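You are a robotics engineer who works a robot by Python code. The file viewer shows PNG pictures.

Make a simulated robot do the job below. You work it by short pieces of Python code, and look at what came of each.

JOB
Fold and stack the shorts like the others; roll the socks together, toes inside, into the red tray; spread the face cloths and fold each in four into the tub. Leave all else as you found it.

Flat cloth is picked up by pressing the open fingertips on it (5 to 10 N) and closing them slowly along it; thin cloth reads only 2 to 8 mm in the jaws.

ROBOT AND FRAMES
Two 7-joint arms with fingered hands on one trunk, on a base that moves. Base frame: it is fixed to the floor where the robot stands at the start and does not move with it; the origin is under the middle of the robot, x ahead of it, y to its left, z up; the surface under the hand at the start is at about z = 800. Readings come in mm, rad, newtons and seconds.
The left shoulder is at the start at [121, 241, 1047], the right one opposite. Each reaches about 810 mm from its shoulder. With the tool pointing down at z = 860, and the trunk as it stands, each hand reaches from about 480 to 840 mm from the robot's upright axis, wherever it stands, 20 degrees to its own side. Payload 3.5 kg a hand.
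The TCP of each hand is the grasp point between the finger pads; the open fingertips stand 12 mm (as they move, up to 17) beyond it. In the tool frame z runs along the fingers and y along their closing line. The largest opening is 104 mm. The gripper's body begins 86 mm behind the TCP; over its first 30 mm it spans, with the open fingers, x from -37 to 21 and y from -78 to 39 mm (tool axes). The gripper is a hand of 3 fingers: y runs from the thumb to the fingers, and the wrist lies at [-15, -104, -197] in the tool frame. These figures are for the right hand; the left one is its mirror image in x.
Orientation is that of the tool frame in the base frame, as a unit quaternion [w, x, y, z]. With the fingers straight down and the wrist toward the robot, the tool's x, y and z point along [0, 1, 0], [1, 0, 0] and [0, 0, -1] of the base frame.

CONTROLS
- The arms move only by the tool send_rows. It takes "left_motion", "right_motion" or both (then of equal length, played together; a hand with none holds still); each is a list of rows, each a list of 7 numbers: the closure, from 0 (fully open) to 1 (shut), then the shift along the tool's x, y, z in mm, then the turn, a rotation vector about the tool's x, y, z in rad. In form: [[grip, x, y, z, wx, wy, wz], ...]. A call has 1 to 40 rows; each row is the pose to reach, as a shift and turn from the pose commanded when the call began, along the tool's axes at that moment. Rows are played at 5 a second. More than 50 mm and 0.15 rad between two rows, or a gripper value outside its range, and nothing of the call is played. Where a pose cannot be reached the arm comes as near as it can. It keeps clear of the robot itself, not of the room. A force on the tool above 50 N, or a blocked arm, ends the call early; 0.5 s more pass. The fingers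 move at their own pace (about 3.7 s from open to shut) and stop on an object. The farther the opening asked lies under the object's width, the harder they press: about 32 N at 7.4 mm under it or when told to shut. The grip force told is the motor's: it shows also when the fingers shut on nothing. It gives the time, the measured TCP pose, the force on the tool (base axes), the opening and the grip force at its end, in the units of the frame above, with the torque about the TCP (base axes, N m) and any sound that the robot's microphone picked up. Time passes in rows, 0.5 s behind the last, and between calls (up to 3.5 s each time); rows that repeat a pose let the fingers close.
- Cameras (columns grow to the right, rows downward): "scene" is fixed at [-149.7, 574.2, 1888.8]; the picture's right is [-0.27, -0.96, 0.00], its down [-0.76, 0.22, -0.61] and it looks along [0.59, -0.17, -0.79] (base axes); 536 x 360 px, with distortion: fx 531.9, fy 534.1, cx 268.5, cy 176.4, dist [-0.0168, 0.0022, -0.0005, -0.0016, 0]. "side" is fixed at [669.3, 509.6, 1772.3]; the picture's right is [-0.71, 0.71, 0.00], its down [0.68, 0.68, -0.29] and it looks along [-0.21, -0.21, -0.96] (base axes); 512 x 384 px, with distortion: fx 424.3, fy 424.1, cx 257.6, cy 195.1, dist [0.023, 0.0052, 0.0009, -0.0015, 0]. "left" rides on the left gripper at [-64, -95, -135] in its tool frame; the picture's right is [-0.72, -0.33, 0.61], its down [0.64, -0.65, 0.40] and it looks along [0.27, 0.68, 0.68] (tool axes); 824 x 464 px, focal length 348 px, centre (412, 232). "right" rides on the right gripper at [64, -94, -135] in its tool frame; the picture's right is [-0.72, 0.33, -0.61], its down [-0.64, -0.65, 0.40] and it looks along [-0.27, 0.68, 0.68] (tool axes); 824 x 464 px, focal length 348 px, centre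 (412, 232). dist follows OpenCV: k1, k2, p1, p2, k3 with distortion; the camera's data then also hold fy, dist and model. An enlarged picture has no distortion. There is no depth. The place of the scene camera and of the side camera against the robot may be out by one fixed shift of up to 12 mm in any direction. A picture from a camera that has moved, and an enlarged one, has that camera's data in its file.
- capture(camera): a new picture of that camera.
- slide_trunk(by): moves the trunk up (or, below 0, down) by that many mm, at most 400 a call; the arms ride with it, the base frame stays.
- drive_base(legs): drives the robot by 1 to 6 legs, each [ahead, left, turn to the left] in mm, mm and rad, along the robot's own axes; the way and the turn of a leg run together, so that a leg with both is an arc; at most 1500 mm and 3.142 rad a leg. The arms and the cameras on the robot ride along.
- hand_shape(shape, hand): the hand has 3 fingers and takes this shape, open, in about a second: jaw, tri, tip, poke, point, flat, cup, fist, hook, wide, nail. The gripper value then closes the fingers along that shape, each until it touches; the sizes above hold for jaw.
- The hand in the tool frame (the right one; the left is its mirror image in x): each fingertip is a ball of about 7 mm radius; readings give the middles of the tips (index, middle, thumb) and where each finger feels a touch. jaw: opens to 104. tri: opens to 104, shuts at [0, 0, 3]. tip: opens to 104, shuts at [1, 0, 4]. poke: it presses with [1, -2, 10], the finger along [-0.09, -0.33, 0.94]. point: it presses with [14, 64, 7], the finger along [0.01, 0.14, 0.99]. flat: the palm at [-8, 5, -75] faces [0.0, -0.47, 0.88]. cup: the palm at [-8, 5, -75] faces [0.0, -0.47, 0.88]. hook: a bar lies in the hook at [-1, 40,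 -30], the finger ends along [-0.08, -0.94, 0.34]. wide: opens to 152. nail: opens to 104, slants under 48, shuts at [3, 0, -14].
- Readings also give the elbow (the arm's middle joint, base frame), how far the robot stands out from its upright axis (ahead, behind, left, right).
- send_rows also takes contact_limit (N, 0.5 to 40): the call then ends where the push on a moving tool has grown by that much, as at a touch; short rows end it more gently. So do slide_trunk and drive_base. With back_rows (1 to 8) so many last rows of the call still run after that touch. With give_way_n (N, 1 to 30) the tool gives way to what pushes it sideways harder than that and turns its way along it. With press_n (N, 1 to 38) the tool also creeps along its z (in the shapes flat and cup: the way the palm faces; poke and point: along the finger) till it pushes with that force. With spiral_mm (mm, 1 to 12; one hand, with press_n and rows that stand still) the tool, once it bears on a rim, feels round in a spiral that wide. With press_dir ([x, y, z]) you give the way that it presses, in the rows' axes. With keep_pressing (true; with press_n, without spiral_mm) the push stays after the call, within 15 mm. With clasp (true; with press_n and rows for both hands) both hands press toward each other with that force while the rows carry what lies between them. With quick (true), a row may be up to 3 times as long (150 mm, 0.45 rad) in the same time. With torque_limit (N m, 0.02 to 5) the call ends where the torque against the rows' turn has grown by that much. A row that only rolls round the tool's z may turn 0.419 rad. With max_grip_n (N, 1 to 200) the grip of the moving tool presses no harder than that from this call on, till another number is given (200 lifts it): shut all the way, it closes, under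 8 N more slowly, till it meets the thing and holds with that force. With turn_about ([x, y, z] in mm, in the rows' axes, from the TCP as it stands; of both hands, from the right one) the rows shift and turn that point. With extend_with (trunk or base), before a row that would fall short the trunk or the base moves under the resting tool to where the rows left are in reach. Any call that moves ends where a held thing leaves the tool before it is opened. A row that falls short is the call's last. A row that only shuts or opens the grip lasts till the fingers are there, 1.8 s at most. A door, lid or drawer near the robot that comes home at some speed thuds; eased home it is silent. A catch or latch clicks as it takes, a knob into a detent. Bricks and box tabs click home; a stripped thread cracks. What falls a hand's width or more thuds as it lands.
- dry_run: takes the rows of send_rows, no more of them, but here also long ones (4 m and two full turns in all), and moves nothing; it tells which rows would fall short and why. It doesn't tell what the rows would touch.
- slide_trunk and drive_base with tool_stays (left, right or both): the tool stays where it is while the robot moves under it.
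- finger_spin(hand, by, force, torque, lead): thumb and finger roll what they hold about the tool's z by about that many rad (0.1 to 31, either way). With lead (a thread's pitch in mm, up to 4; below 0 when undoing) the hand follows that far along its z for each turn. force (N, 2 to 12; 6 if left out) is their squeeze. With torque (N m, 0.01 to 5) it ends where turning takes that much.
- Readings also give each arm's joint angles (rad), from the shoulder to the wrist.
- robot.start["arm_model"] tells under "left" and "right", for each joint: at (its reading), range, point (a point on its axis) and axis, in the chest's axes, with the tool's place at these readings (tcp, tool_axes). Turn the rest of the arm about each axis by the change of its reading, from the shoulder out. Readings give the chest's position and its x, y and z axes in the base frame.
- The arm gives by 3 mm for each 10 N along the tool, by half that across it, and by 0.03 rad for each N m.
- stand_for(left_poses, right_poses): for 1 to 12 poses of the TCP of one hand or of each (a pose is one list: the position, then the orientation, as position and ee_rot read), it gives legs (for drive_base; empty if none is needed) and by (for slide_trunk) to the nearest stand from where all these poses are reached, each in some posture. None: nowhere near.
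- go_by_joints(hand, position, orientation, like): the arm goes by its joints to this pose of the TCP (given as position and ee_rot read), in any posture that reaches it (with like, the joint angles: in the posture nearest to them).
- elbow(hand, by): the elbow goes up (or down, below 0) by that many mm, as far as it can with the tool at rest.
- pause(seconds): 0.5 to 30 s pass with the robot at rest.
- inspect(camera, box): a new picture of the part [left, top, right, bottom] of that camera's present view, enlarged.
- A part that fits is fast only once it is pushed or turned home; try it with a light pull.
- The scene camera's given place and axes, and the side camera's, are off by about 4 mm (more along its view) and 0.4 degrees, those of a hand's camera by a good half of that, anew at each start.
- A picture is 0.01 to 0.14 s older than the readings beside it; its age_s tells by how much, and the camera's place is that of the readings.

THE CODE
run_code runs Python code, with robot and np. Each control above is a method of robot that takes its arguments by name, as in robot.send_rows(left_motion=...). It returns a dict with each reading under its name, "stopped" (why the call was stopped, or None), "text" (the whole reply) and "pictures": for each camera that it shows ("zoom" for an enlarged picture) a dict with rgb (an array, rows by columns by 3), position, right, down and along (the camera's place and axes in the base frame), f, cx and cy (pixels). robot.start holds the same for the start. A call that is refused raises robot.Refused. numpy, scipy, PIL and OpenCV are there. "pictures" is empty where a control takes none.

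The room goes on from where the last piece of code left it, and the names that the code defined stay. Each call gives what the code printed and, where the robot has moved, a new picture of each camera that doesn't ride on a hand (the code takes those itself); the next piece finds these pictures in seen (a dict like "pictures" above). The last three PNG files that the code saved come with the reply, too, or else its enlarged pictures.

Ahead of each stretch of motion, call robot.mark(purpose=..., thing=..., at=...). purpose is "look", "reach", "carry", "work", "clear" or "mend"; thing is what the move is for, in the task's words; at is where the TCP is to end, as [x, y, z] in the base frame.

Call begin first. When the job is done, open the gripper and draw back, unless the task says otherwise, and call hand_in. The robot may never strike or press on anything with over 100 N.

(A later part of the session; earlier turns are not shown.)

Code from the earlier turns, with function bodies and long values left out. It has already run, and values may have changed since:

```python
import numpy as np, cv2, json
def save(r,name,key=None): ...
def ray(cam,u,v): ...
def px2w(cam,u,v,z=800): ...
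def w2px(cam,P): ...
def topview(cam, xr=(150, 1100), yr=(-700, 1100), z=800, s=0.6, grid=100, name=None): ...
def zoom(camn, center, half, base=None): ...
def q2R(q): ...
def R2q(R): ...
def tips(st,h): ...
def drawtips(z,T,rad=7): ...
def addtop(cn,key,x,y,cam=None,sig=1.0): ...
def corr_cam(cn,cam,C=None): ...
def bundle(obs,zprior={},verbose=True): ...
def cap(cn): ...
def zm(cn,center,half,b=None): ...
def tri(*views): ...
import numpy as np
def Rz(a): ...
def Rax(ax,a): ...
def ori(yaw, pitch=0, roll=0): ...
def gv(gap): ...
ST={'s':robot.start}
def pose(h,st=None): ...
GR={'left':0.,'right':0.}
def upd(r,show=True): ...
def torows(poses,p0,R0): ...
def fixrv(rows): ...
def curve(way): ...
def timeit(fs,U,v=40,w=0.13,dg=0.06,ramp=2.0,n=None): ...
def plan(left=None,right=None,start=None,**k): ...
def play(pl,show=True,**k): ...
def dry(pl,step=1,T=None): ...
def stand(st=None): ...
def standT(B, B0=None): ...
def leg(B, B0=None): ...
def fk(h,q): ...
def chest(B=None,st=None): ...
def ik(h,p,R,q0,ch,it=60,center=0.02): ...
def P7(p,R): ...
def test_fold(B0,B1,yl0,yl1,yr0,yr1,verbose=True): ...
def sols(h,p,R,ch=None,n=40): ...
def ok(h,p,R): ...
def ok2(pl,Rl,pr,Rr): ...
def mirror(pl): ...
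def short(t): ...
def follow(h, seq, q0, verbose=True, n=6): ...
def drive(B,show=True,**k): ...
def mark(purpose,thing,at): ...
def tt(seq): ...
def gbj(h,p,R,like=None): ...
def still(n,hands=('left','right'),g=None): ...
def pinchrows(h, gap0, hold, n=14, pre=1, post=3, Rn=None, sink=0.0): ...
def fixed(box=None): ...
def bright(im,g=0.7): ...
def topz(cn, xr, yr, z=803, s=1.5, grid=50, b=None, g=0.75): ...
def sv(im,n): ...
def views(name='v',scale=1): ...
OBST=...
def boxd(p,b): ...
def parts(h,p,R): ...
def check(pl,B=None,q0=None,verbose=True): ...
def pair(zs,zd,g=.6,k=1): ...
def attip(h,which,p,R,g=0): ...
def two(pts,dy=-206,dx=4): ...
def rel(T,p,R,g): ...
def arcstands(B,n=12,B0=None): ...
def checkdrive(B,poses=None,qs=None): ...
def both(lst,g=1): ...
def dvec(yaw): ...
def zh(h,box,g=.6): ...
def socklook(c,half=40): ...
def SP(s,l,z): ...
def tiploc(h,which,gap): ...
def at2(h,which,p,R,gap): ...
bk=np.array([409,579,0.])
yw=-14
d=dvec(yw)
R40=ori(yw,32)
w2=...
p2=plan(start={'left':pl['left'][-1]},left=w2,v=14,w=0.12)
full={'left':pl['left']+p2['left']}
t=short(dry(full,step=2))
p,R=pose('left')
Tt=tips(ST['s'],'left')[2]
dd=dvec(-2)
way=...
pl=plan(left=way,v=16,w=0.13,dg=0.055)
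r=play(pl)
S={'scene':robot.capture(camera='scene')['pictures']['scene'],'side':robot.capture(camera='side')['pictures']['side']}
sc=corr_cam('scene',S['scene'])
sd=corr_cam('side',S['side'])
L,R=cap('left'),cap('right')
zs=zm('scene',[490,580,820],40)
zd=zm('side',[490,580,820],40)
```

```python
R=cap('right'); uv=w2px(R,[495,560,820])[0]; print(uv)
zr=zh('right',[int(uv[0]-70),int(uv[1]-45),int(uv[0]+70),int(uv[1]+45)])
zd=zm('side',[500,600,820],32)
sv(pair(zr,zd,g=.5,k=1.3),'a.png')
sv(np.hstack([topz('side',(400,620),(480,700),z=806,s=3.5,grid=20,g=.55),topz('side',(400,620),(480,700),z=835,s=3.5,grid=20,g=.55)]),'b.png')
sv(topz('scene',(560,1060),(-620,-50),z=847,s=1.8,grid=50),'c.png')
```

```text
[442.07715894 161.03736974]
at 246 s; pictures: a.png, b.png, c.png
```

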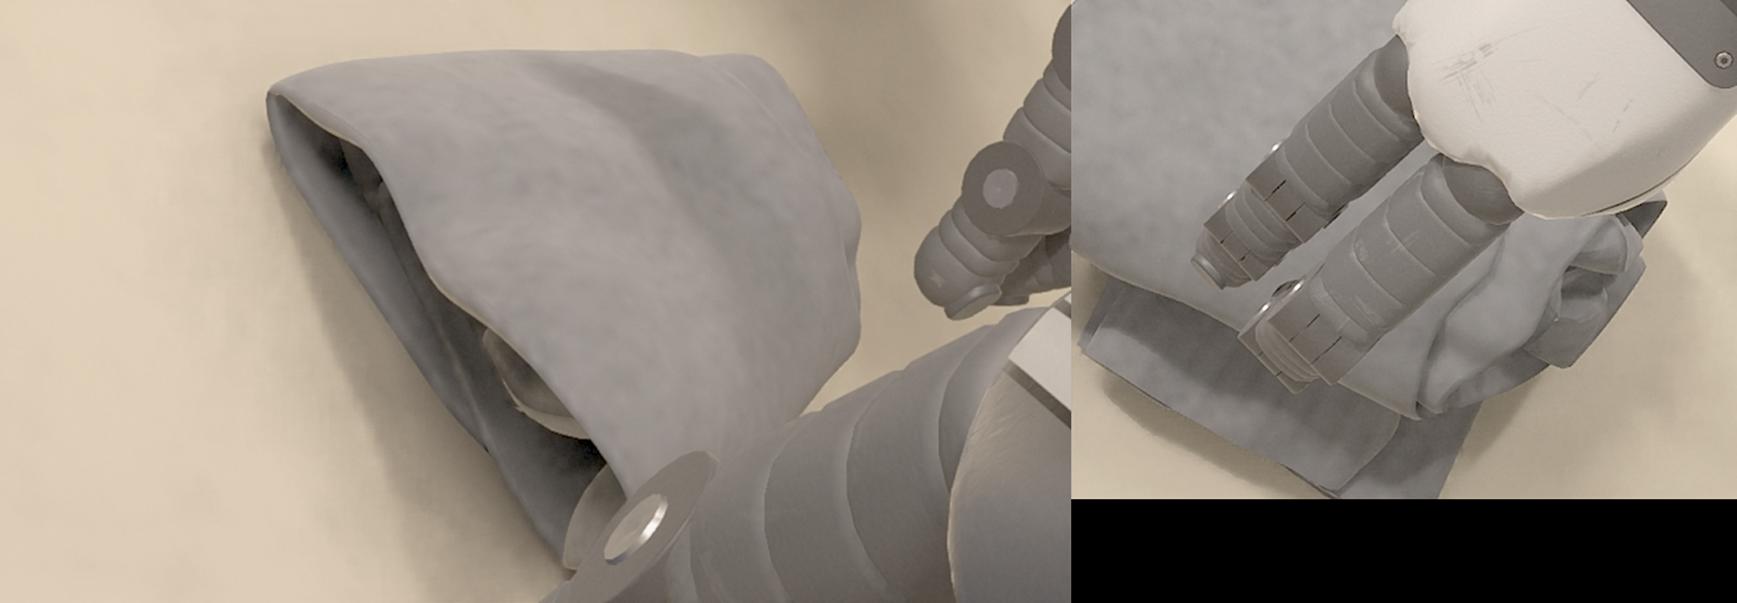

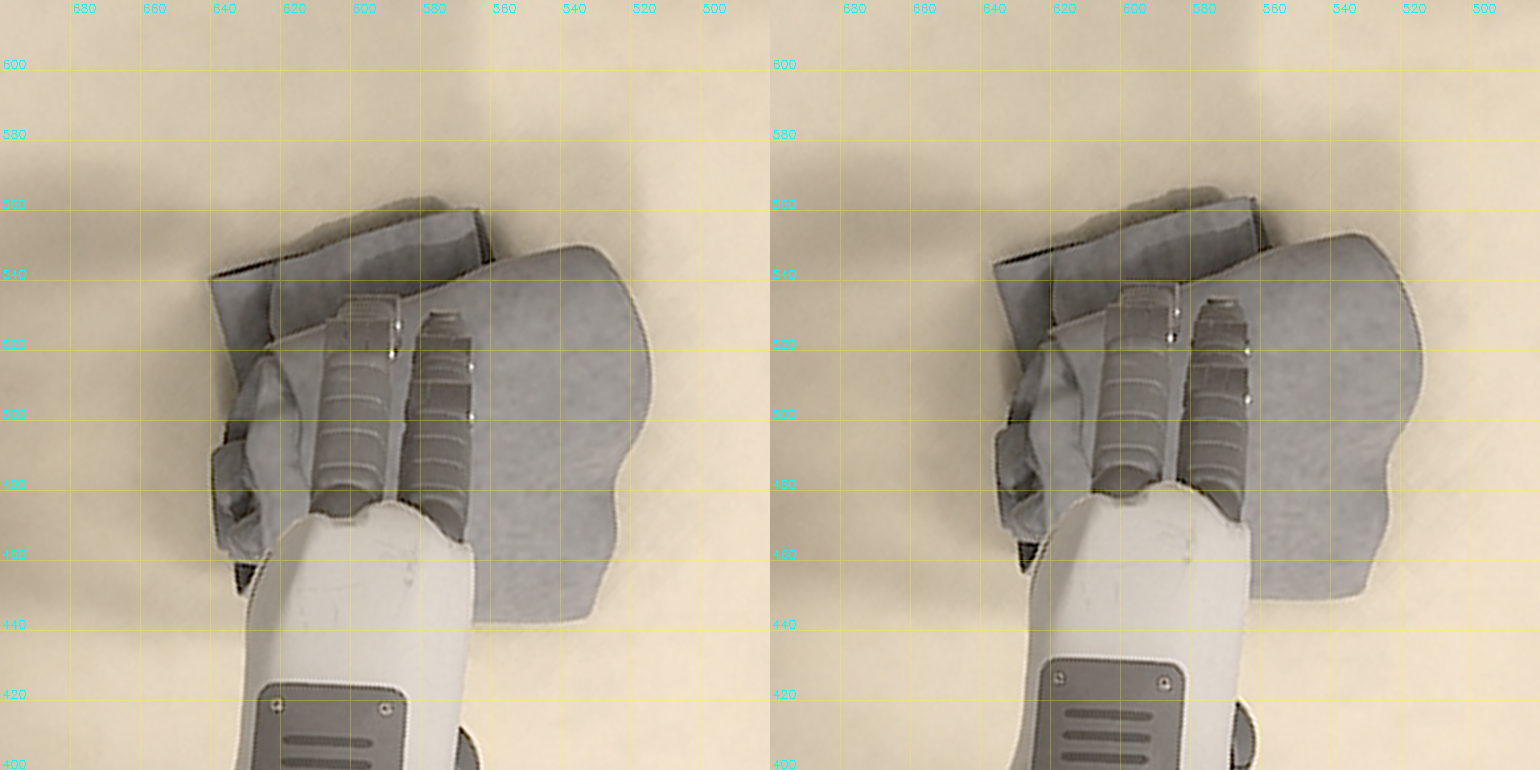

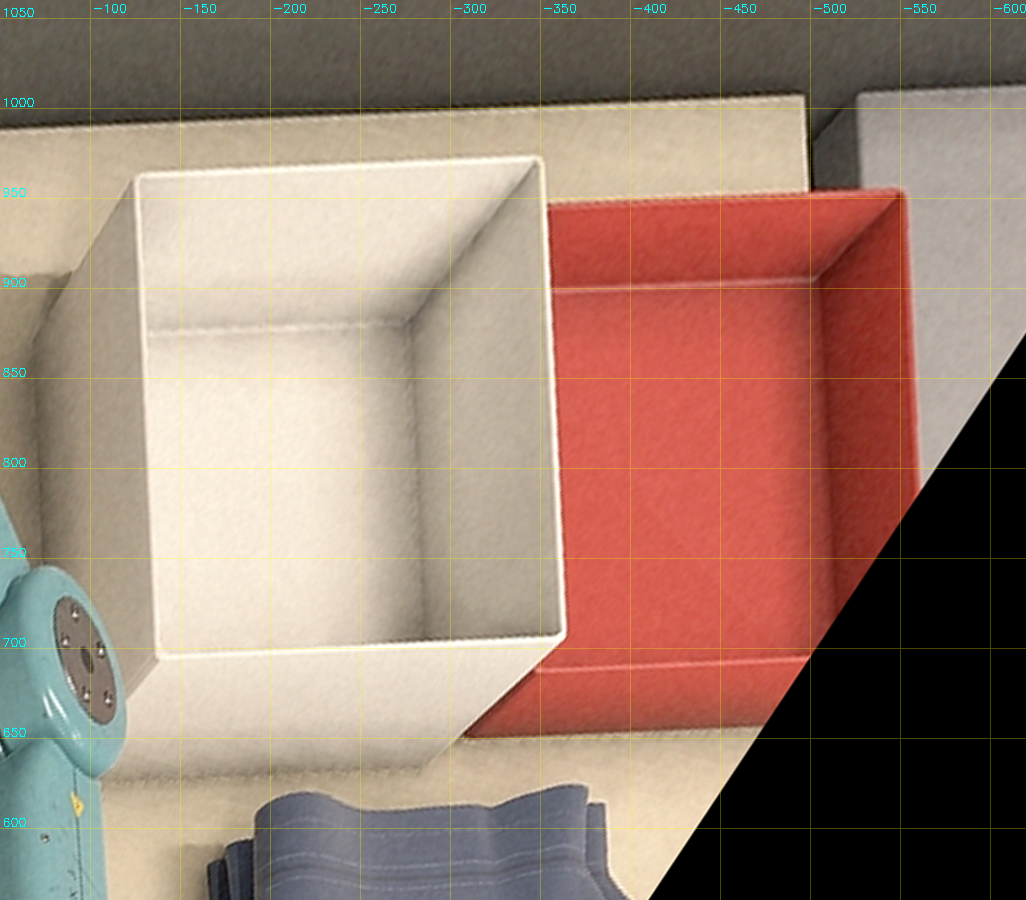

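```python
import inspect as _i
for yaw in (0,10,18):
    pl=plan(right=[((520,520,920),ori(50),0),((497,592,880),ori(yaw),0),((497,592,812),ori(yaw),0)])
    print(yaw); check(pl)
```

```text
0
right clearance (69, 'palm', 'table', 20) joint margin (np.float64(0.1), 2, 17) ikerr 0 q_end [ 1.6  -0.3  -1.36  1.04  0.58 -1.79  1.67]
10
right clearance (69, 'palm', 'table', 18) joint margin (np.float64(0.17), 2, 16) ikerr 0 q_end [ 1.6  -0.22 -1.37  1.16  0.59 -1.72  1.56]
18
right clearance (69, 'palm', 'table', 17) joint margin (np.float64(0.23), 2, 14) ikerr 0 q_end [ 1.59 -0.17 -1.37  1.24  0.6  -1.66  1.46]
at 246 s; pictures: none, as the robot has not moved
```

```python
pl=plan(left=[((470,640,930),ori(5,5),GR['left']),((470,740,940),ori(10,0),GR['left']),((470,760,940),ori(10,0),GR['left'])],
        right=[((560,480,915),ori(60),0),((497,592,885),ori(14),0),((497,592,812),ori(14),0)])
print(dry(pl))
z=corr_cam('scene',robot.inspect(camera='scene',box=[416,0,536,120])['pictures']['zoom'])
z2=corr_cam('scene',robot.inspect(camera='scene',box=[416,200,536,320])['pictures']['zoom'])
sv(pair(z,z2,g=.6,k=1.4),'a.png')
for uv in [(505,245),(530,275),(535,240),(500,255)]:
    print(uv,px2w(sc,*uv,0) if False else None)
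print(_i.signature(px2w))
```

```text
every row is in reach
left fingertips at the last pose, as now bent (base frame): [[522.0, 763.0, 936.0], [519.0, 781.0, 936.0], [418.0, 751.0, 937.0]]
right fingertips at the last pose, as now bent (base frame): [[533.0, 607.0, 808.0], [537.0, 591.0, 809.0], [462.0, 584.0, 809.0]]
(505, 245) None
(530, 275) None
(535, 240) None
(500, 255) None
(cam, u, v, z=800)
at 246 s; pictures: scene, side, a.png
```

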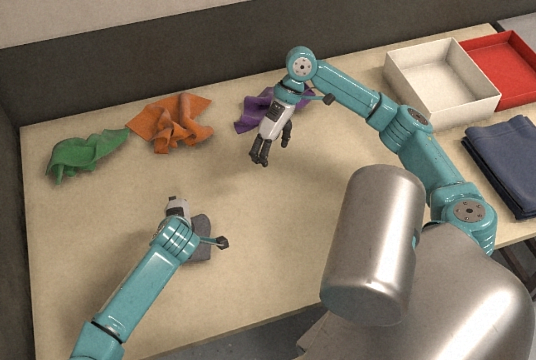

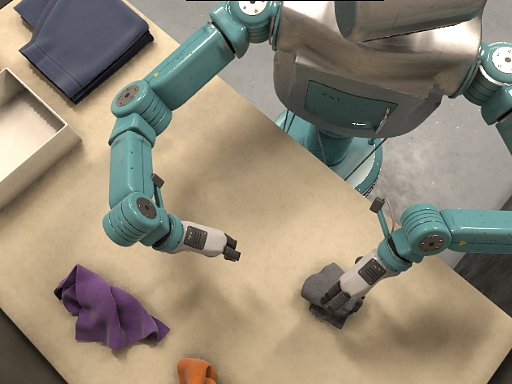

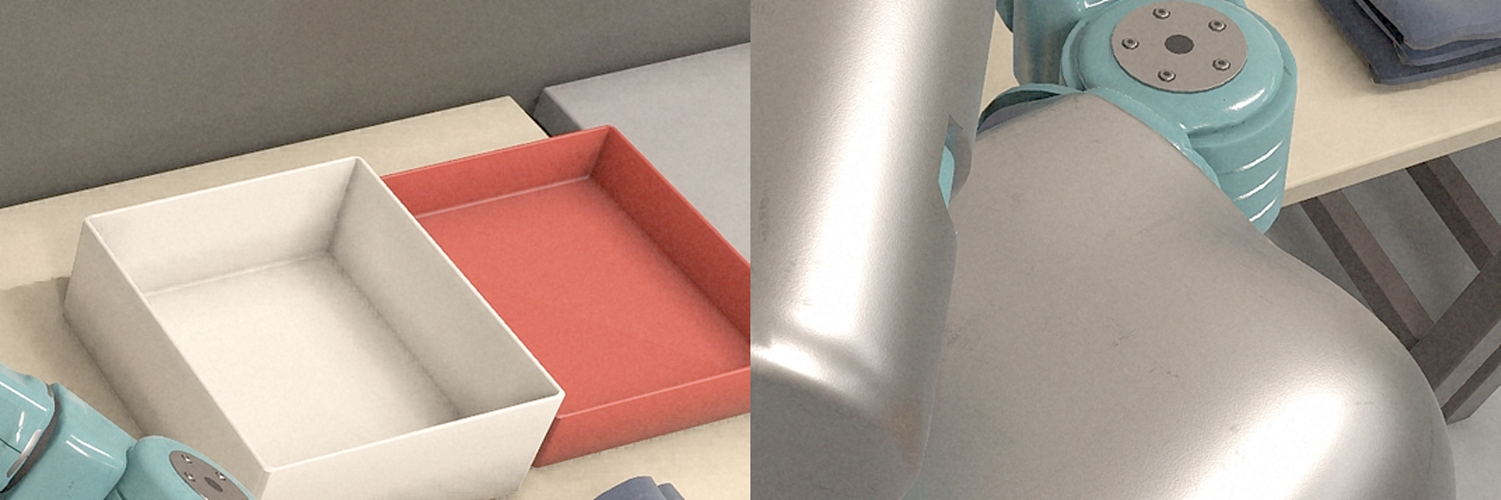

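```python
pl=plan(left=[((455,650,925),ori(8,5),GR['left']),((430,730,930),ori(22,0),gv(70))],
        right=[((570,470,912),ori(62),0.15),((498,588,880),ori(9),0.15)],v=40)
check(pl); print(short(dry(pl)) if False else dry(pl))
```

```text
left clearance (73, 'elbow', 'leftwall', 15) joint margin (np.float64(0.47), 4, 0) ikerr 0 q_end [ 1.96  0.99 -1.45  1.89  1.23 -1.3   0.83]
right clearance (129, 'elbow', 'table', 3) joint margin (np.float64(0.16), 6, 17) ikerr 0 q_end [ 1.7  -0.23 -1.26  1.18  0.62 -1.84  1.51]
every row is in reach
left fingertips at the last pose, as now bent (base frame): [[480.0, 744.0, 926.0], [474.0, 761.0, 926.0], [381.0, 710.0, 927.0]]
right fingertips at the last pose, as now bent (base frame): [[535.0, 600.0, 876.0], [537.0, 583.0, 877.0], [462.0, 583.0, 877.0]]
at 246 s; pictures: scene, side
```

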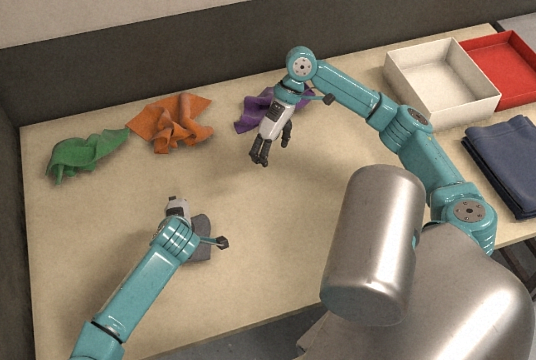

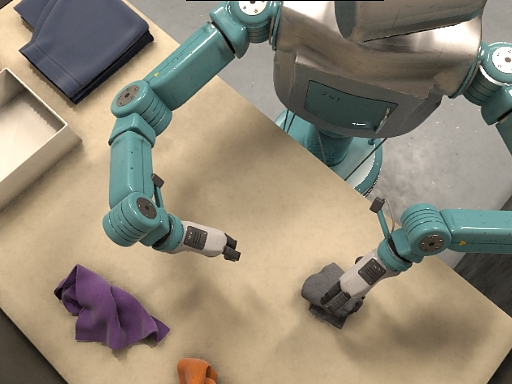

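```python
mark('reach','sock roll',[498,588,875])
r=upd(robot.hand_shape(shape='wide',hand='right'),False); GR['right']=0.0
print(r['right_finger_gap'],r['right_fingertips'])
pl=plan(left=[((470,690,935),ori(8,5),GR['left']),((470,785,945),ori(15,0),gv(70))],
        right=[((580,460,912),ori(64),0.1),((498,588,875),ori(9),0.16)],v=40)
check(pl)
r=play(pl)
print(r['right_finger_gap'],r['right_fingertips'],tips(r,'right').round(1))
views('a')
sv(np.hstack([topz('side',(400,620),(480,700),z=806,s=3.5,grid=20,g=.55),topz('scene',(400,620),(480,700),z=806,s=3.5,grid=20,g=.55)]),'b.png')
```

```text
147.9 [[6.2, 81.9, -13.9], [-11.7, 79.6, -11.2], [-2.0, -82.7, -11.9]]
left clearance (77, 'elbow', 'leftwall', 10) joint margin (np.float64(0.47), 4, 0) ikerr 0 q_end [ 1.97  0.9  -1.44  1.53  1.37 -1.2   0.43]
right clearance (130, 'elbow', 'table', 3) joint margin (np.float64(0.17), 6, 16) ikerr 0 q_end [ 1.69 -0.23 -1.26  1.18  0.61 -1.84  1.51]
t 250.9 stopped: None base [18.0, 228.3, 0.489]
  left [470.5, 784.3, 944.8] F [0.7, 0.2, -0.2] gap 70.6 gf 0.0 q [1.96, 0.9, -1.43, 1.53, 1.37, -1.2, 0.43]
  right [498.8, 588.6, 875.0] F [0.4, -0.2, 0.2] gap 129.3 gf 0.1 q [1.78, -0.21, -1.39, 1.18, 0.77, -1.77, 1.59]
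   > left joints allow a turn about the tool's z of: [1.222, -2.094]
   > right joints allow a turn about the tool's z of: [0.349, -2.269]
129.3 [[6.3, 71.0, -4.3], [-11.4, 70.5, -3.9], [0.7, -71.3, -5.0]] [[568.  605.8 879.4]
 [570.2 588.3 879. ]
 [428.2 578.2 879.9]]
at 251 s; pictures: scene, side, a.png, b.png
```

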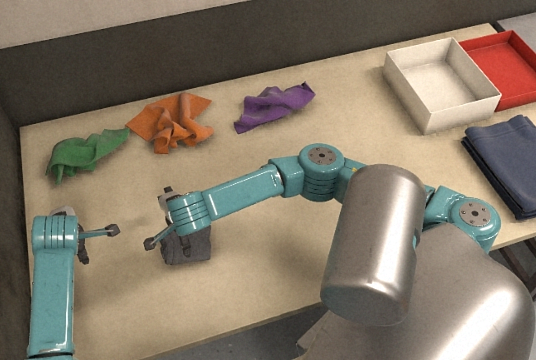

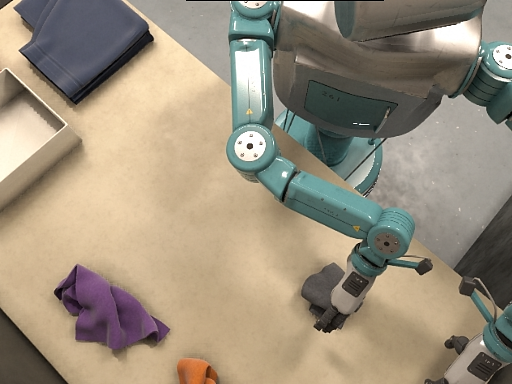

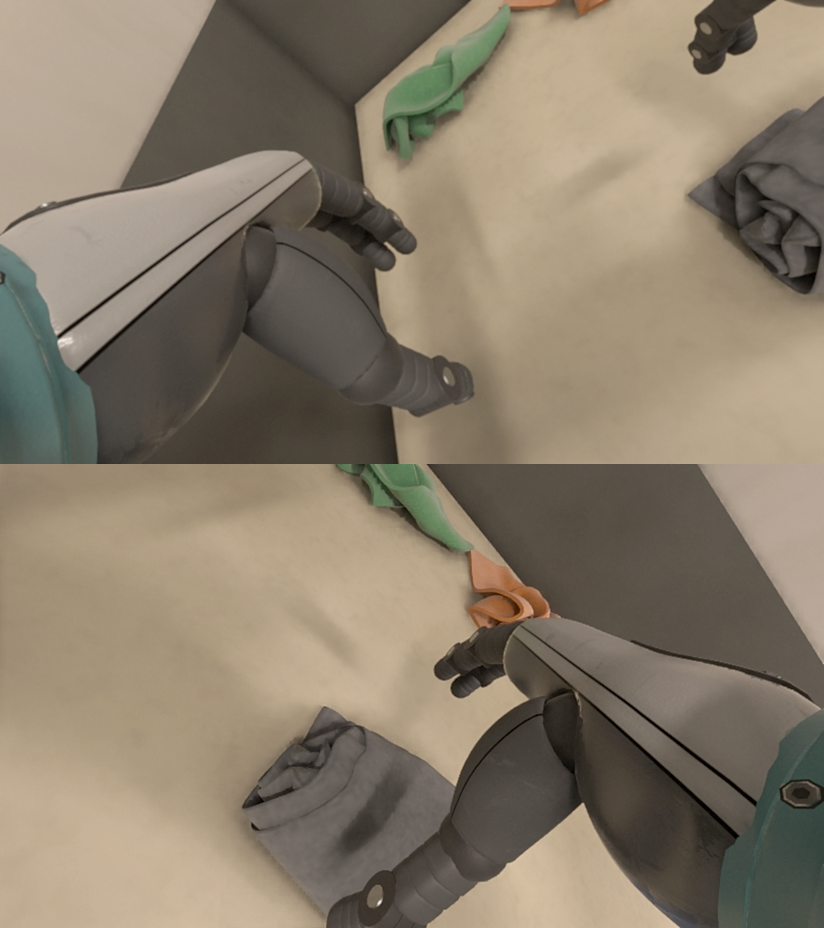

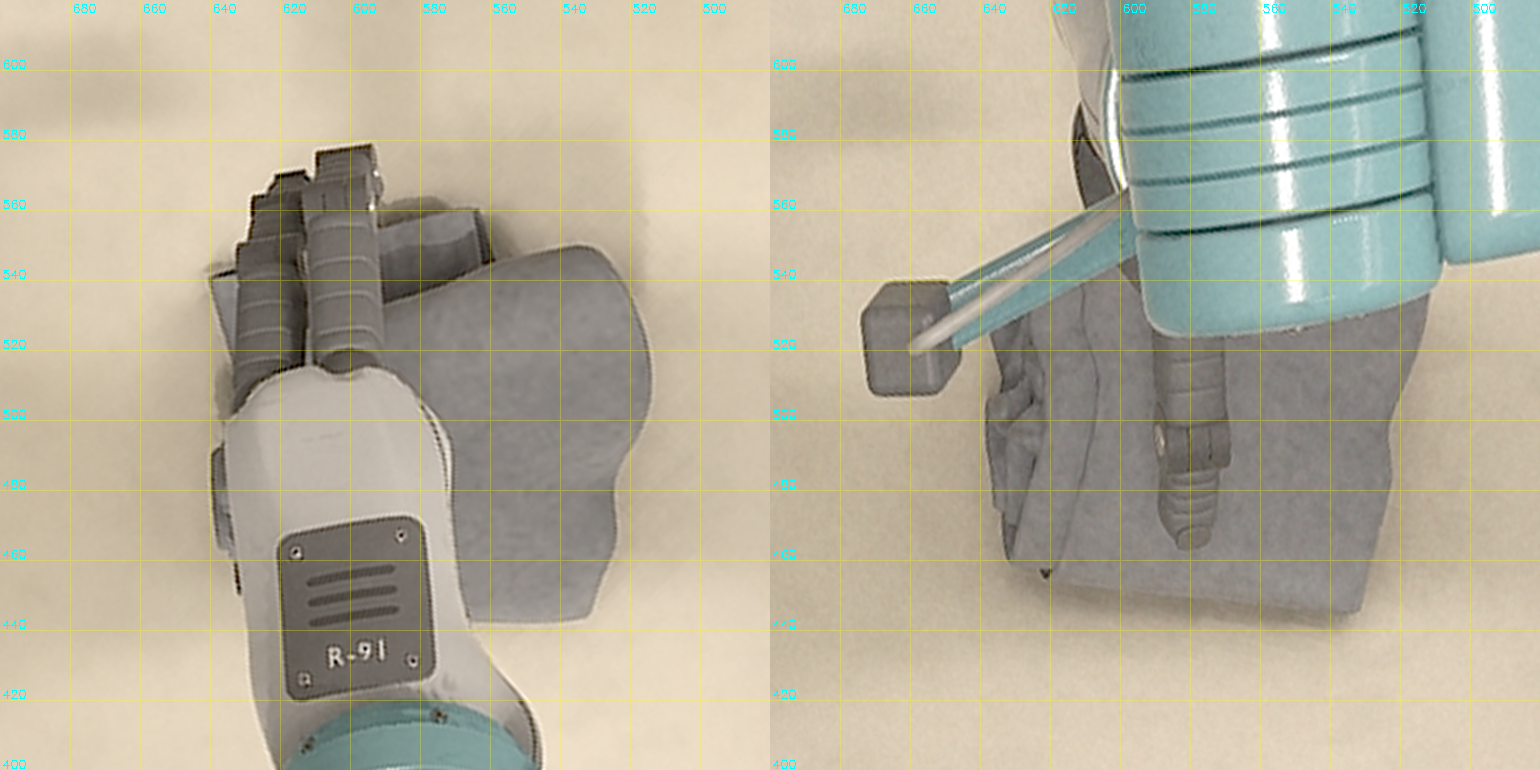

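```python
L=cap('left'); zl=zh('left',[644,90,824,310]); 
mark('reach','sock roll',[498,589,815])
R9=ori(9)
pl=plan(right=[((498,589,806.5),R9,0.16)],v=22)
seq=pl['right']
gs=np.linspace(0.16,0.66,14)[1:]
for g in gs:
    gap=148-g*150+ (5 if g<0.3 else 3)
    tz=np.interp(gap,[40,90,104,115,129],[4.3,4.4,3.0,0.3,-4.3])
    seq.append((np.array([498,589,810.7+tz]),R9,float(g)))
seq+= [seq[-1]]*2
r=play({'right':seq},max_grip_n=8)
print(r['right_finger_gap'],r['right_fingertips'],tips(r,'right').round(1)); print(r['text'][-700:])
zl2=zh('left',[644,90,824,310])
sv(pair(zl,zl2,g=.55,k=1.3),'a.png')
Rr=cap('right'); sv(bright(Rr['rgb'],.6),'b.png')
zs=zm('scene',[498,585,830],36); zd=zm('side',[498,585,830],36); sv(pair(zs,zd,k=1.2),'c.png')
```

```text
t 256.5 stopped: None base [18.0, 228.3, 0.489]
  left [470.2, 784.4, 944.8] F [0.0, 0.9, -0.6] gap 71.8 gf 0.0 q [1.96, 0.9, -1.43, 1.53, 1.37, -1.2, 0.43]
  right [498.4, 588.8, 814.8] F [-0.2, -0.1, -0.1] gap 45.8 gf 4.3 q [1.75, -0.2, -1.57, 1.17, 0.83, -1.64, 1.69]
   > right joints allow a turn about the tool's z of: [0.349, -2.269]
45.8 [[4.6, 28.4, 3.7], [-11.4, 33.0, 4.0], [1.1, -26.0, 2.5]] [[525.7 597.8 811.1]
 [532.8 582.7 810.8]
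 [472.5 585.9 812.3]]
0, 0.65, 0.76, 0.001]
right_ft_force: [-0.2, -0.1, -0.1]
right_mean force: [-0.05, -0.07, 0.03]
right_moment: [0.02, -0.02, 0.03]
right_finger_gap: 45.8
right_grip_force: 4.3
right_shape: wide
right_fingertips: [[4.6, 28.4, 3.7], [-11.4, 33.0, 4.0], [1.1, -26.0, 2.5]]
right_joint angles: [1.749, -0.204, -1.567, 1.173, 0.826, -1.639, 1.691]
right_elbow: [450.0, 283.0, 1020.0]
right joints allow a turn about the tool's z of: [0.349, -2.269]
trunk travel left (down, up): [-150.0, 604.0]
robot x, y, heading: [18.0, 228.3, 0.489]
stands out: [730.0, 240.0, 530.0, 300.0]
chest position: [108.1, 272.8, 1055.4]
chest axes: [[0.8487, 0.4495, -0.2786], [-0.4681, 0.8837, 0.0], [0.2462, 0.1304, 0.9604]]
at 257 s; pictures: scene, side, b.png, c.png
```

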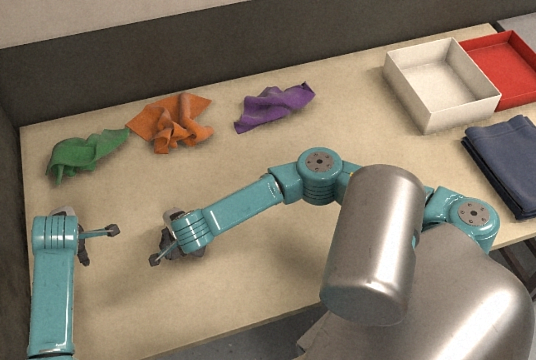

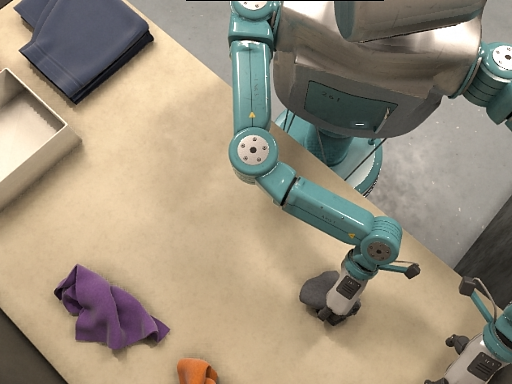

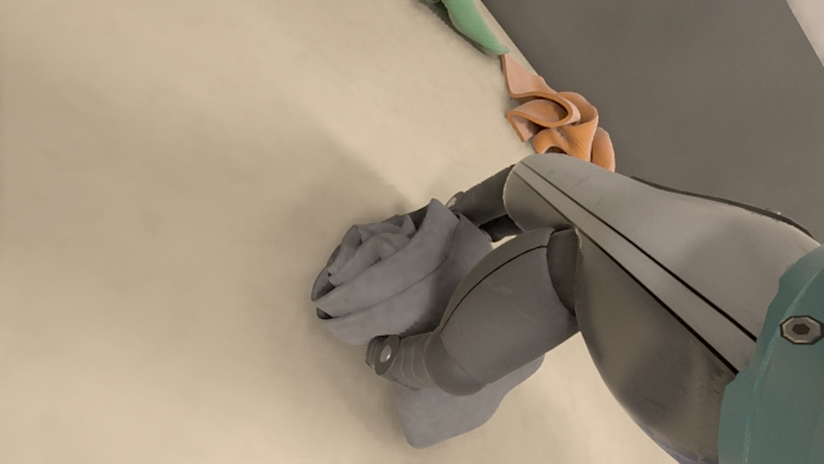

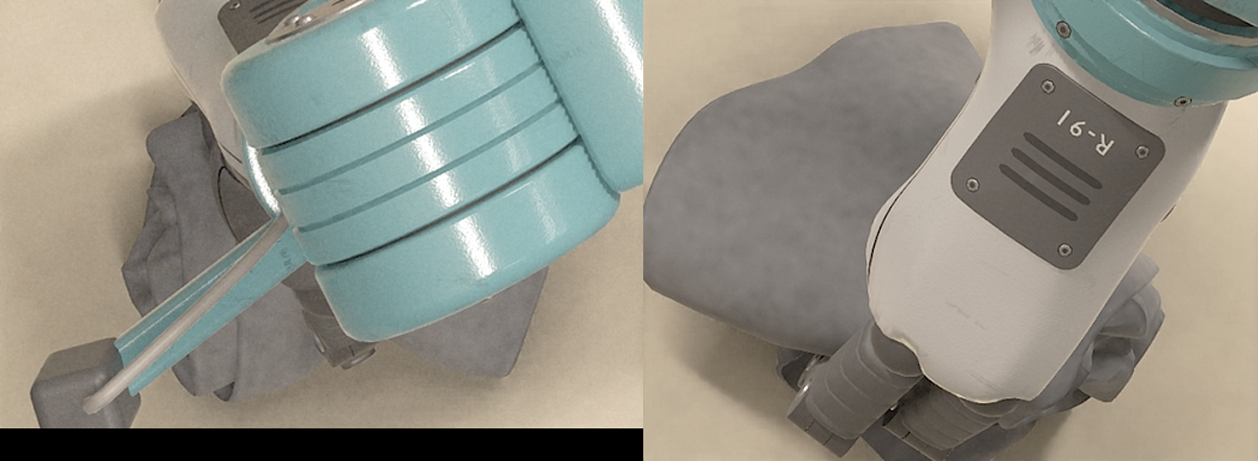

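```python
sv(pair(zl,zl2,g=.55,k=1.3),'a.png')
zr=zh('right',[290,170,570,460]); sv(cv2.resize(bright(zr['rgb'],.5),None,fx=1.6,fy=1.6,interpolation=cv2.INTER_CUBIC),'b.png')
print(r['text'][:900])
```

```text
time: 256.5
left_position: [470.2, 784.4, 944.8]
left_ee_rot: [0.002, 0.612, 0.791, 0.0]
left_ft_force: [0.0, 0.9, -0.6]
left_mean force: [0.04, 0.73, -0.36]
left_moment: [-0.16, -0.03, -0.06]
left_finger_gap: 71.8
left_grip_force: 0.0
left_shape: jaw
left_fingertips: [[-5.6, 41.8, 4.4], [11.0, 41.8, 3.7], [0.0, -42.5, 2.8]]
left_joint angles: [1.962, 0.904, -1.428, 1.531, 1.374, -1.203, 0.426]
left_elbow: [93.0, 785.0, 1076.0]
right_position: [498.4, 588.8, 814.8]
right_ee_rot: [0.0, 0.65, 0.76, 0.001]
right_ft_force: [-0.2, -0.1, -0.1]
right_mean force: [-0.05, -0.07, 0.03]
right_moment: [0.02, -0.02, 0.03]
right_finger_gap: 45.8
right_grip_force: 4.3
right_shape: wide
right_fingertips: [[4.6, 28.4, 3.7], [-11.4, 33.0, 4.0], [1.1, -26.0, 2.5]]
right_joint angles: [1.749, -0.204, -1.567, 1.173, 0.826, -1.639, 1.691]
right_elbow: [450.0, 283.0, 1020.0]
right joints allow a turn about the
at 257 s; pictures: b.png
```

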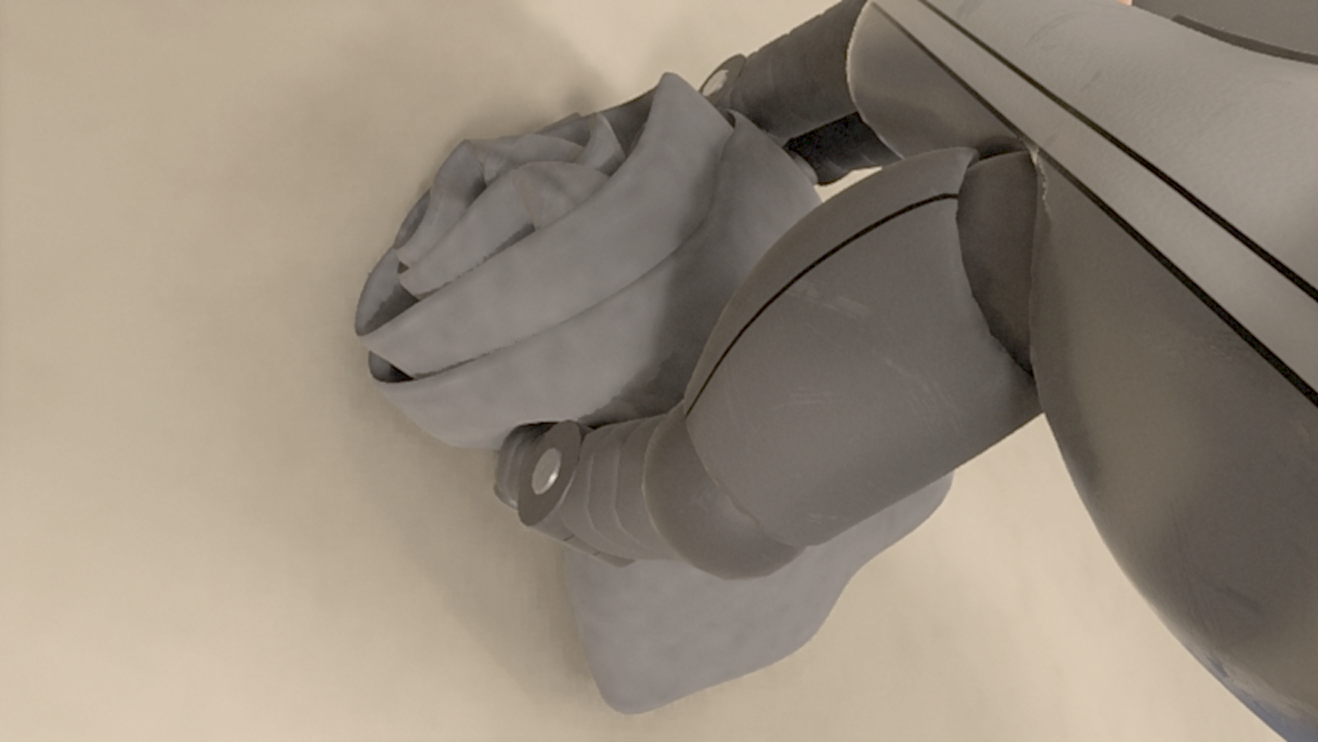

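```python
print(zl['rgb'].shape, zl2['rgb'].shape)
sv(pair(zl,zl2,g=.55,k=0.8),'d.png')
```

```text
(464, 824, 3) (464, 824, 3)
at 257 s; pictures: d.png
```

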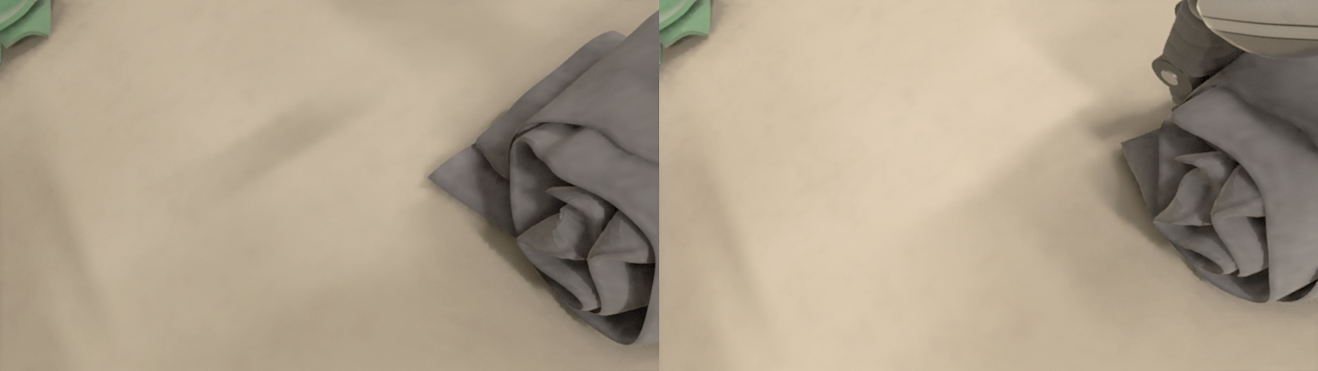

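```python
mark('carry','sock roll',[815,-448,825])
p,_=pose('right')
pl=plan(right=[(p,R9,0.76),(p+[0,0,12],R9,0.76),((505,580,865),R9,0.76)],v=12)
pl['right']=[(p,R9,0.72),(p,R9,0.76)]+[(a,b,0.76) for a,b,c in pl['right'] if a[2]>p[2]+1]
r=play(pl,max_grip_n=8)
zl2=zh('left',[604,40,824,300]); zr=zh('right',[290,170,570,460])
sv(pair(zl2,zr,g=.55,k=0.9),'a.png')
zs=zm('scene',[505,580,860],40); zd=zm('side',[505,580,860],40); sv(pair(zs,zd,k=1.2),'c.png')
```

```text
t 259.5 stopped: None base [18.0, 228.3, 0.489]
  left [470.3, 784.5, 944.4] F [0.3, 0.4, 0.1] gap 71.8 gf 0.1 q [1.96, 0.9, -1.43, 1.53, 1.37, -1.2, 0.43]
  right [504.7, 580.2, 864.7] F [0.3, -0.2, -0.4] gap 27.1 gf 0.7 q [1.86, -0.16, -1.54, 1.23, 0.92, -1.69, 1.67]
   > right joints allow a turn about the tool's z of: [0.524, -2.269]
at 260 s; pictures: scene, side, a.png, c.png
```

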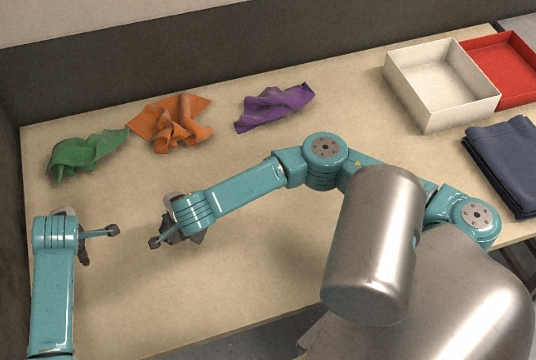

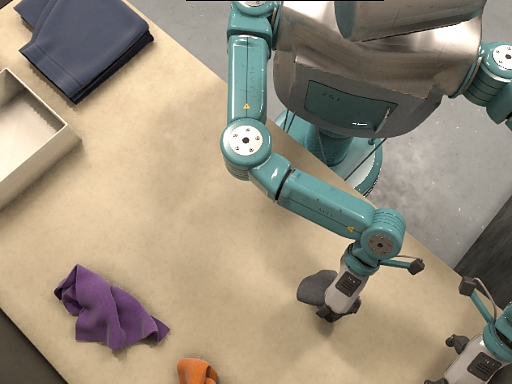

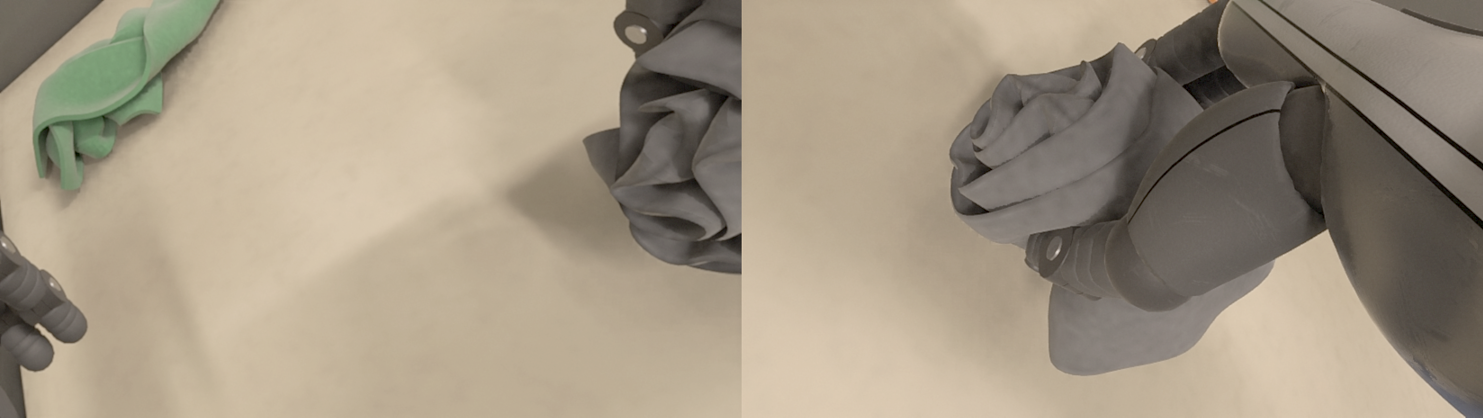

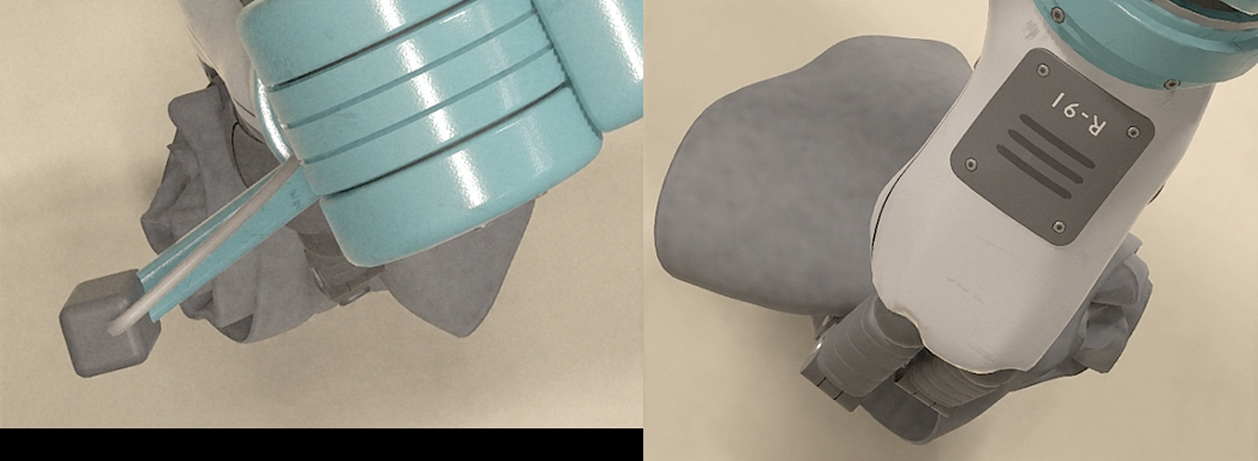

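```python
Bt=np.array([33,-185,0.])
T=standT(Bt)
tgt=rel(T,(785,-436,965),ori(2,6),0.85)
print(tgt[0].round())
p,Rr_=pose('right')
pl=plan(right=[((540,555,915),ori(11,1),0.85),((660,470,960),ori(20,4),0.85),tgt],v=[14,30,34])
pl['right']=[(a,b,max(c,0.82)) for a,b,c in pl['right']]
q=check(pl)
checkdrive(Bt,poses={'left':pose('left'),'right':tgt},qs={'left':ST['s']['left_joint angles'],'right':q['right']})
print(len(pl['right']))
r=play(pl,max_grip_n=6)
zr=zh('right',[290,170,570,460]); L=cap('left')
sv(np.vstack([bright(zr['rgb'],.55),bright(L['rgb'],.6)]),'a.png')
```

```text
[800. 360. 965.]
right clearance (125, 'palm', 'table', 0) joint margin (np.float64(0.24), 2, 0) ikerr 0 q_end [ 1.94  0.59 -1.36  1.14  1.16 -1.18  0.54]
drive clearance (53, 'right', 'tcp', 'tub') base x max (edge-corrected) 52
16
t 263.3 stopped: None base [18.0, 228.3, 0.489]
  left [470.3, 784.4, 944.7] F [0.1, 0.4, 0.4] gap 71.8 gf 0.0 q [1.96, 0.91, -1.43, 1.53, 1.37, -1.2, 0.43]
  right [800.5, 359.7, 965.6] F [0.1, 0.1, -0.4] gap 19.6 gf 0.8 q [1.96, 0.58, -1.39, 1.13, 1.17, -1.17, 0.55]
   > right joints allow a turn about the tool's z of: [1.222, -0.873]
at 264 s; pictures: scene, side, a.png
```

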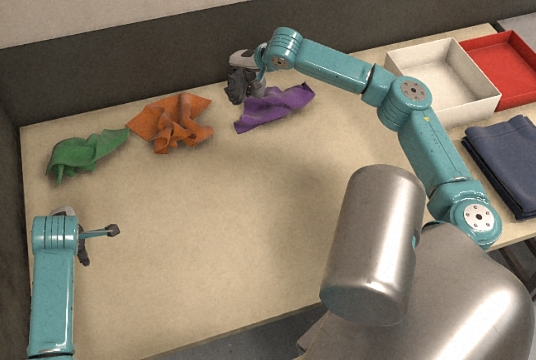

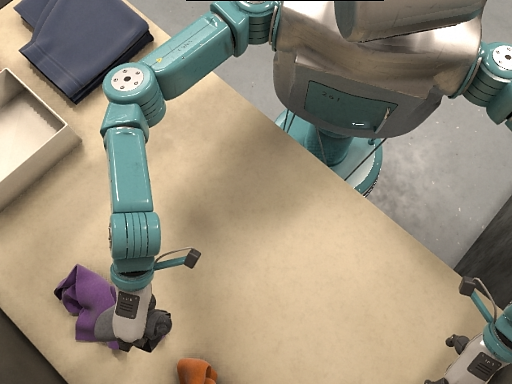

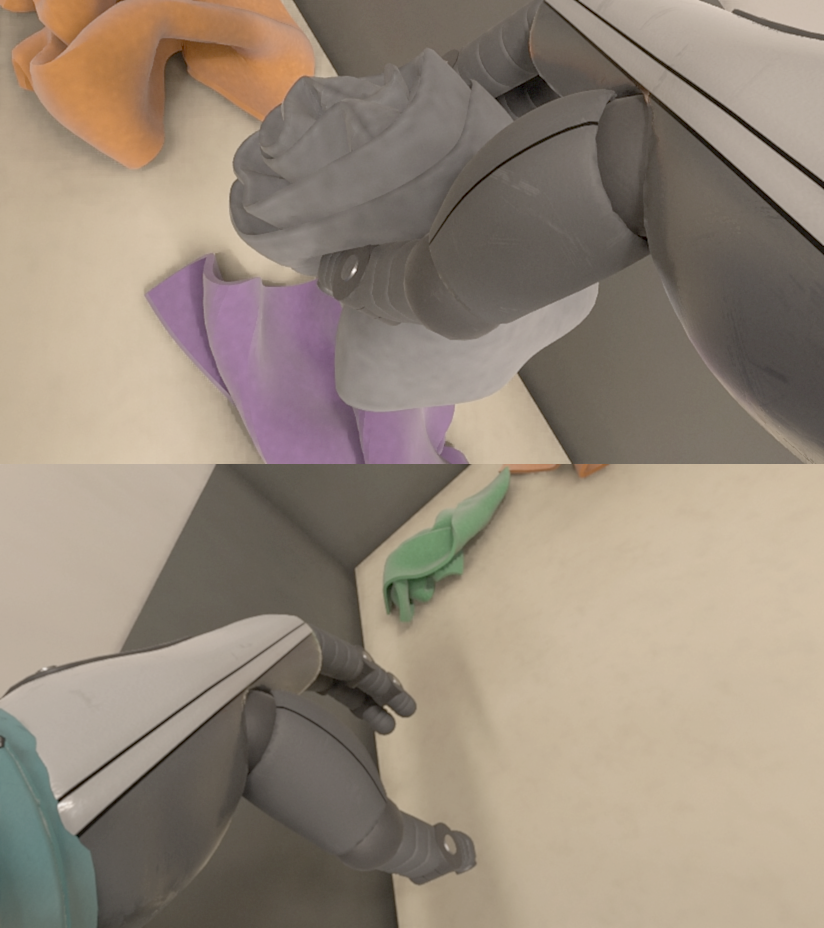

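```python
KEEP={}
KEEP['r1']=cap('right'); KEEP['r1z']=zh('right',[100,100,460,300]); KEEP['r1z2']=zh('right',[200,290,520,464])
KEEP['l1z']=zh('left',[360,0,660,170])
Bt=np.array([14,-185,0.])
checkdrive(Bt)
r=drive(Bt)
Rr=cap('right'); L=cap('left'); KEEP['l2']=L
sv(np.vstack([bright(Rr['rgb'],.6),bright(L['rgb'],.6)]),'a.png')
```

```text
drive clearance (54, 'right', 'tcp', 'tub') base x max (edge-corrected) 43
t 266.4 stopped: None base [16.3, -190.4, 0.005]
  left [675.2, 100.1, 945.4] F [0.4, 0.2, 0.0] gap 71.8 gf 0.0 q [1.96, 0.91, -1.43, 1.53, 1.37, -1.2, 0.42]
  right [772.5, -428.7, 965.8] F [0.4, 0.3, -0.9] gap 19.1 gf 0.9 q [1.96, 0.58, -1.39, 1.13, 1.17, -1.17, 0.55]
at 266 s; pictures: scene, side, a.png
```

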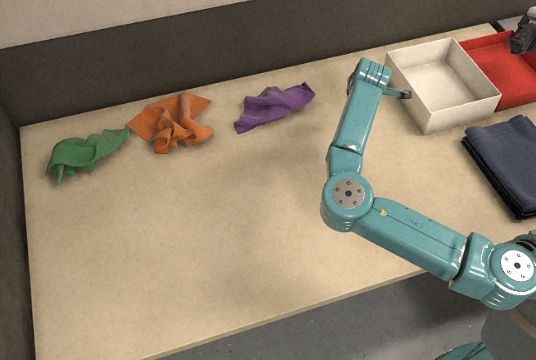

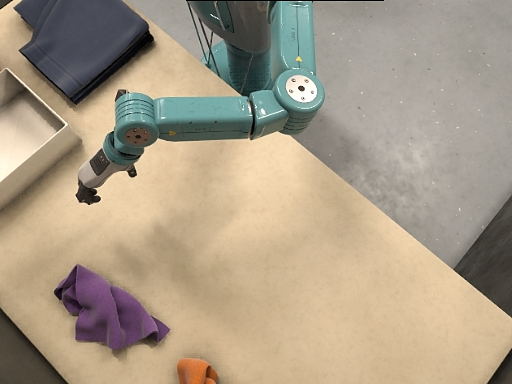

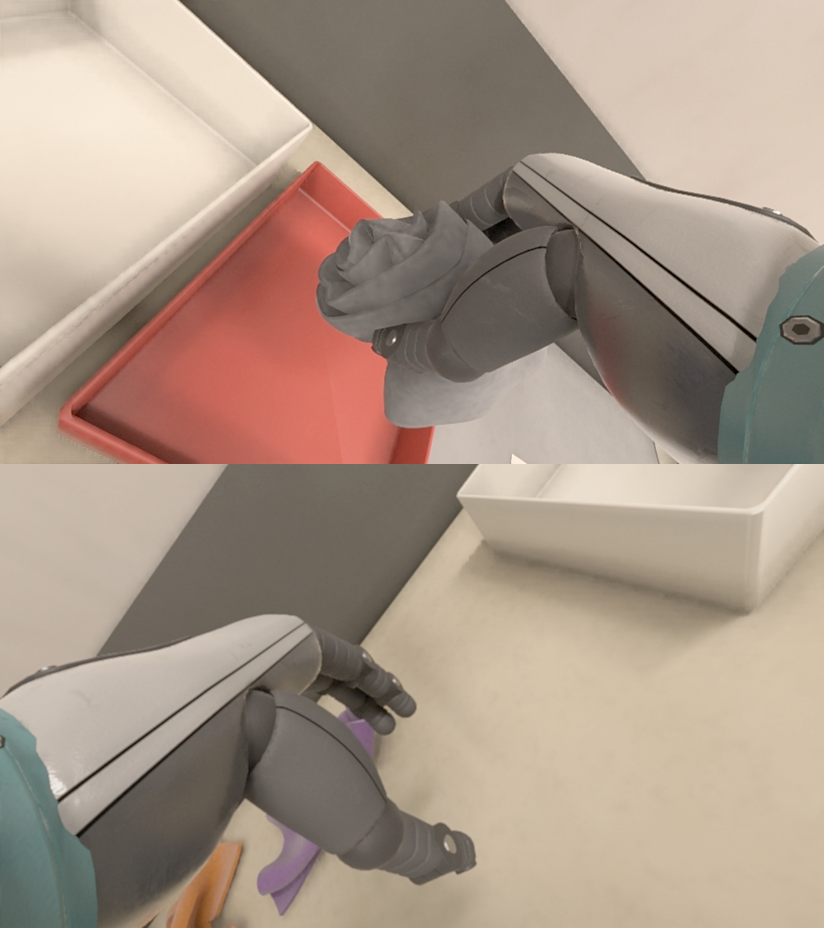

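```python
for uv in [(60,411),(317,162),(433,435),(429,460)]: print(uv,px2w(Rr,*uv,847).round())
for uv in [(75,414),(300,190)]: print('floor',uv,px2w(Rr,*uv,804).round())
print('tub',px2w(Rr,311,125,890).round())
S={'scene':robot.capture(camera='scene')['pictures']['scene'],'side':robot.capture(camera='side')['pictures']['side']}
KEEP['sc_p']=zm('scene',[880,250,815],46); KEEP['sc_o']=zm('scene',[890,550,815],46); KEEP['sc_g']=zm('scene',[850,780,815],46); KEEP['sd_p']=zm('side',[880,250,815],66)
sv(pair(KEEP['sc_p'],KEEP['sd_p'],k=1.5),'a.png'); sv(pair(KEEP['sc_g'],KEEP['sc_o'],k=1.5),'b.png')
pl=plan(right=[((790,-436,880),ori(2,2),0.85),((792,-437,822),ori(2,-3),0.85)],v=[25,14]); check(pl)
```

```text
(60, 411) [ 687. -345.  847.]
(317, 162) [ 945. -334.  847.]
(433, 435) [ 789. -562.  847.]
(429, 460) [ 771. -564.  847.]
floor (75, 414) [ 694. -348.  804.]
floor (300, 190) [ 941. -339.  804.]
tub [ 926. -312.  890.]
right clearance (30, 'palm', 'tray', 10) joint margin (np.float64(0.72), 4, 10) ikerr 0 q_end [ 1.75  0.41 -1.42  0.75  1.23 -1.02  0.36]
at 266 s; pictures: a.png, b.png
```

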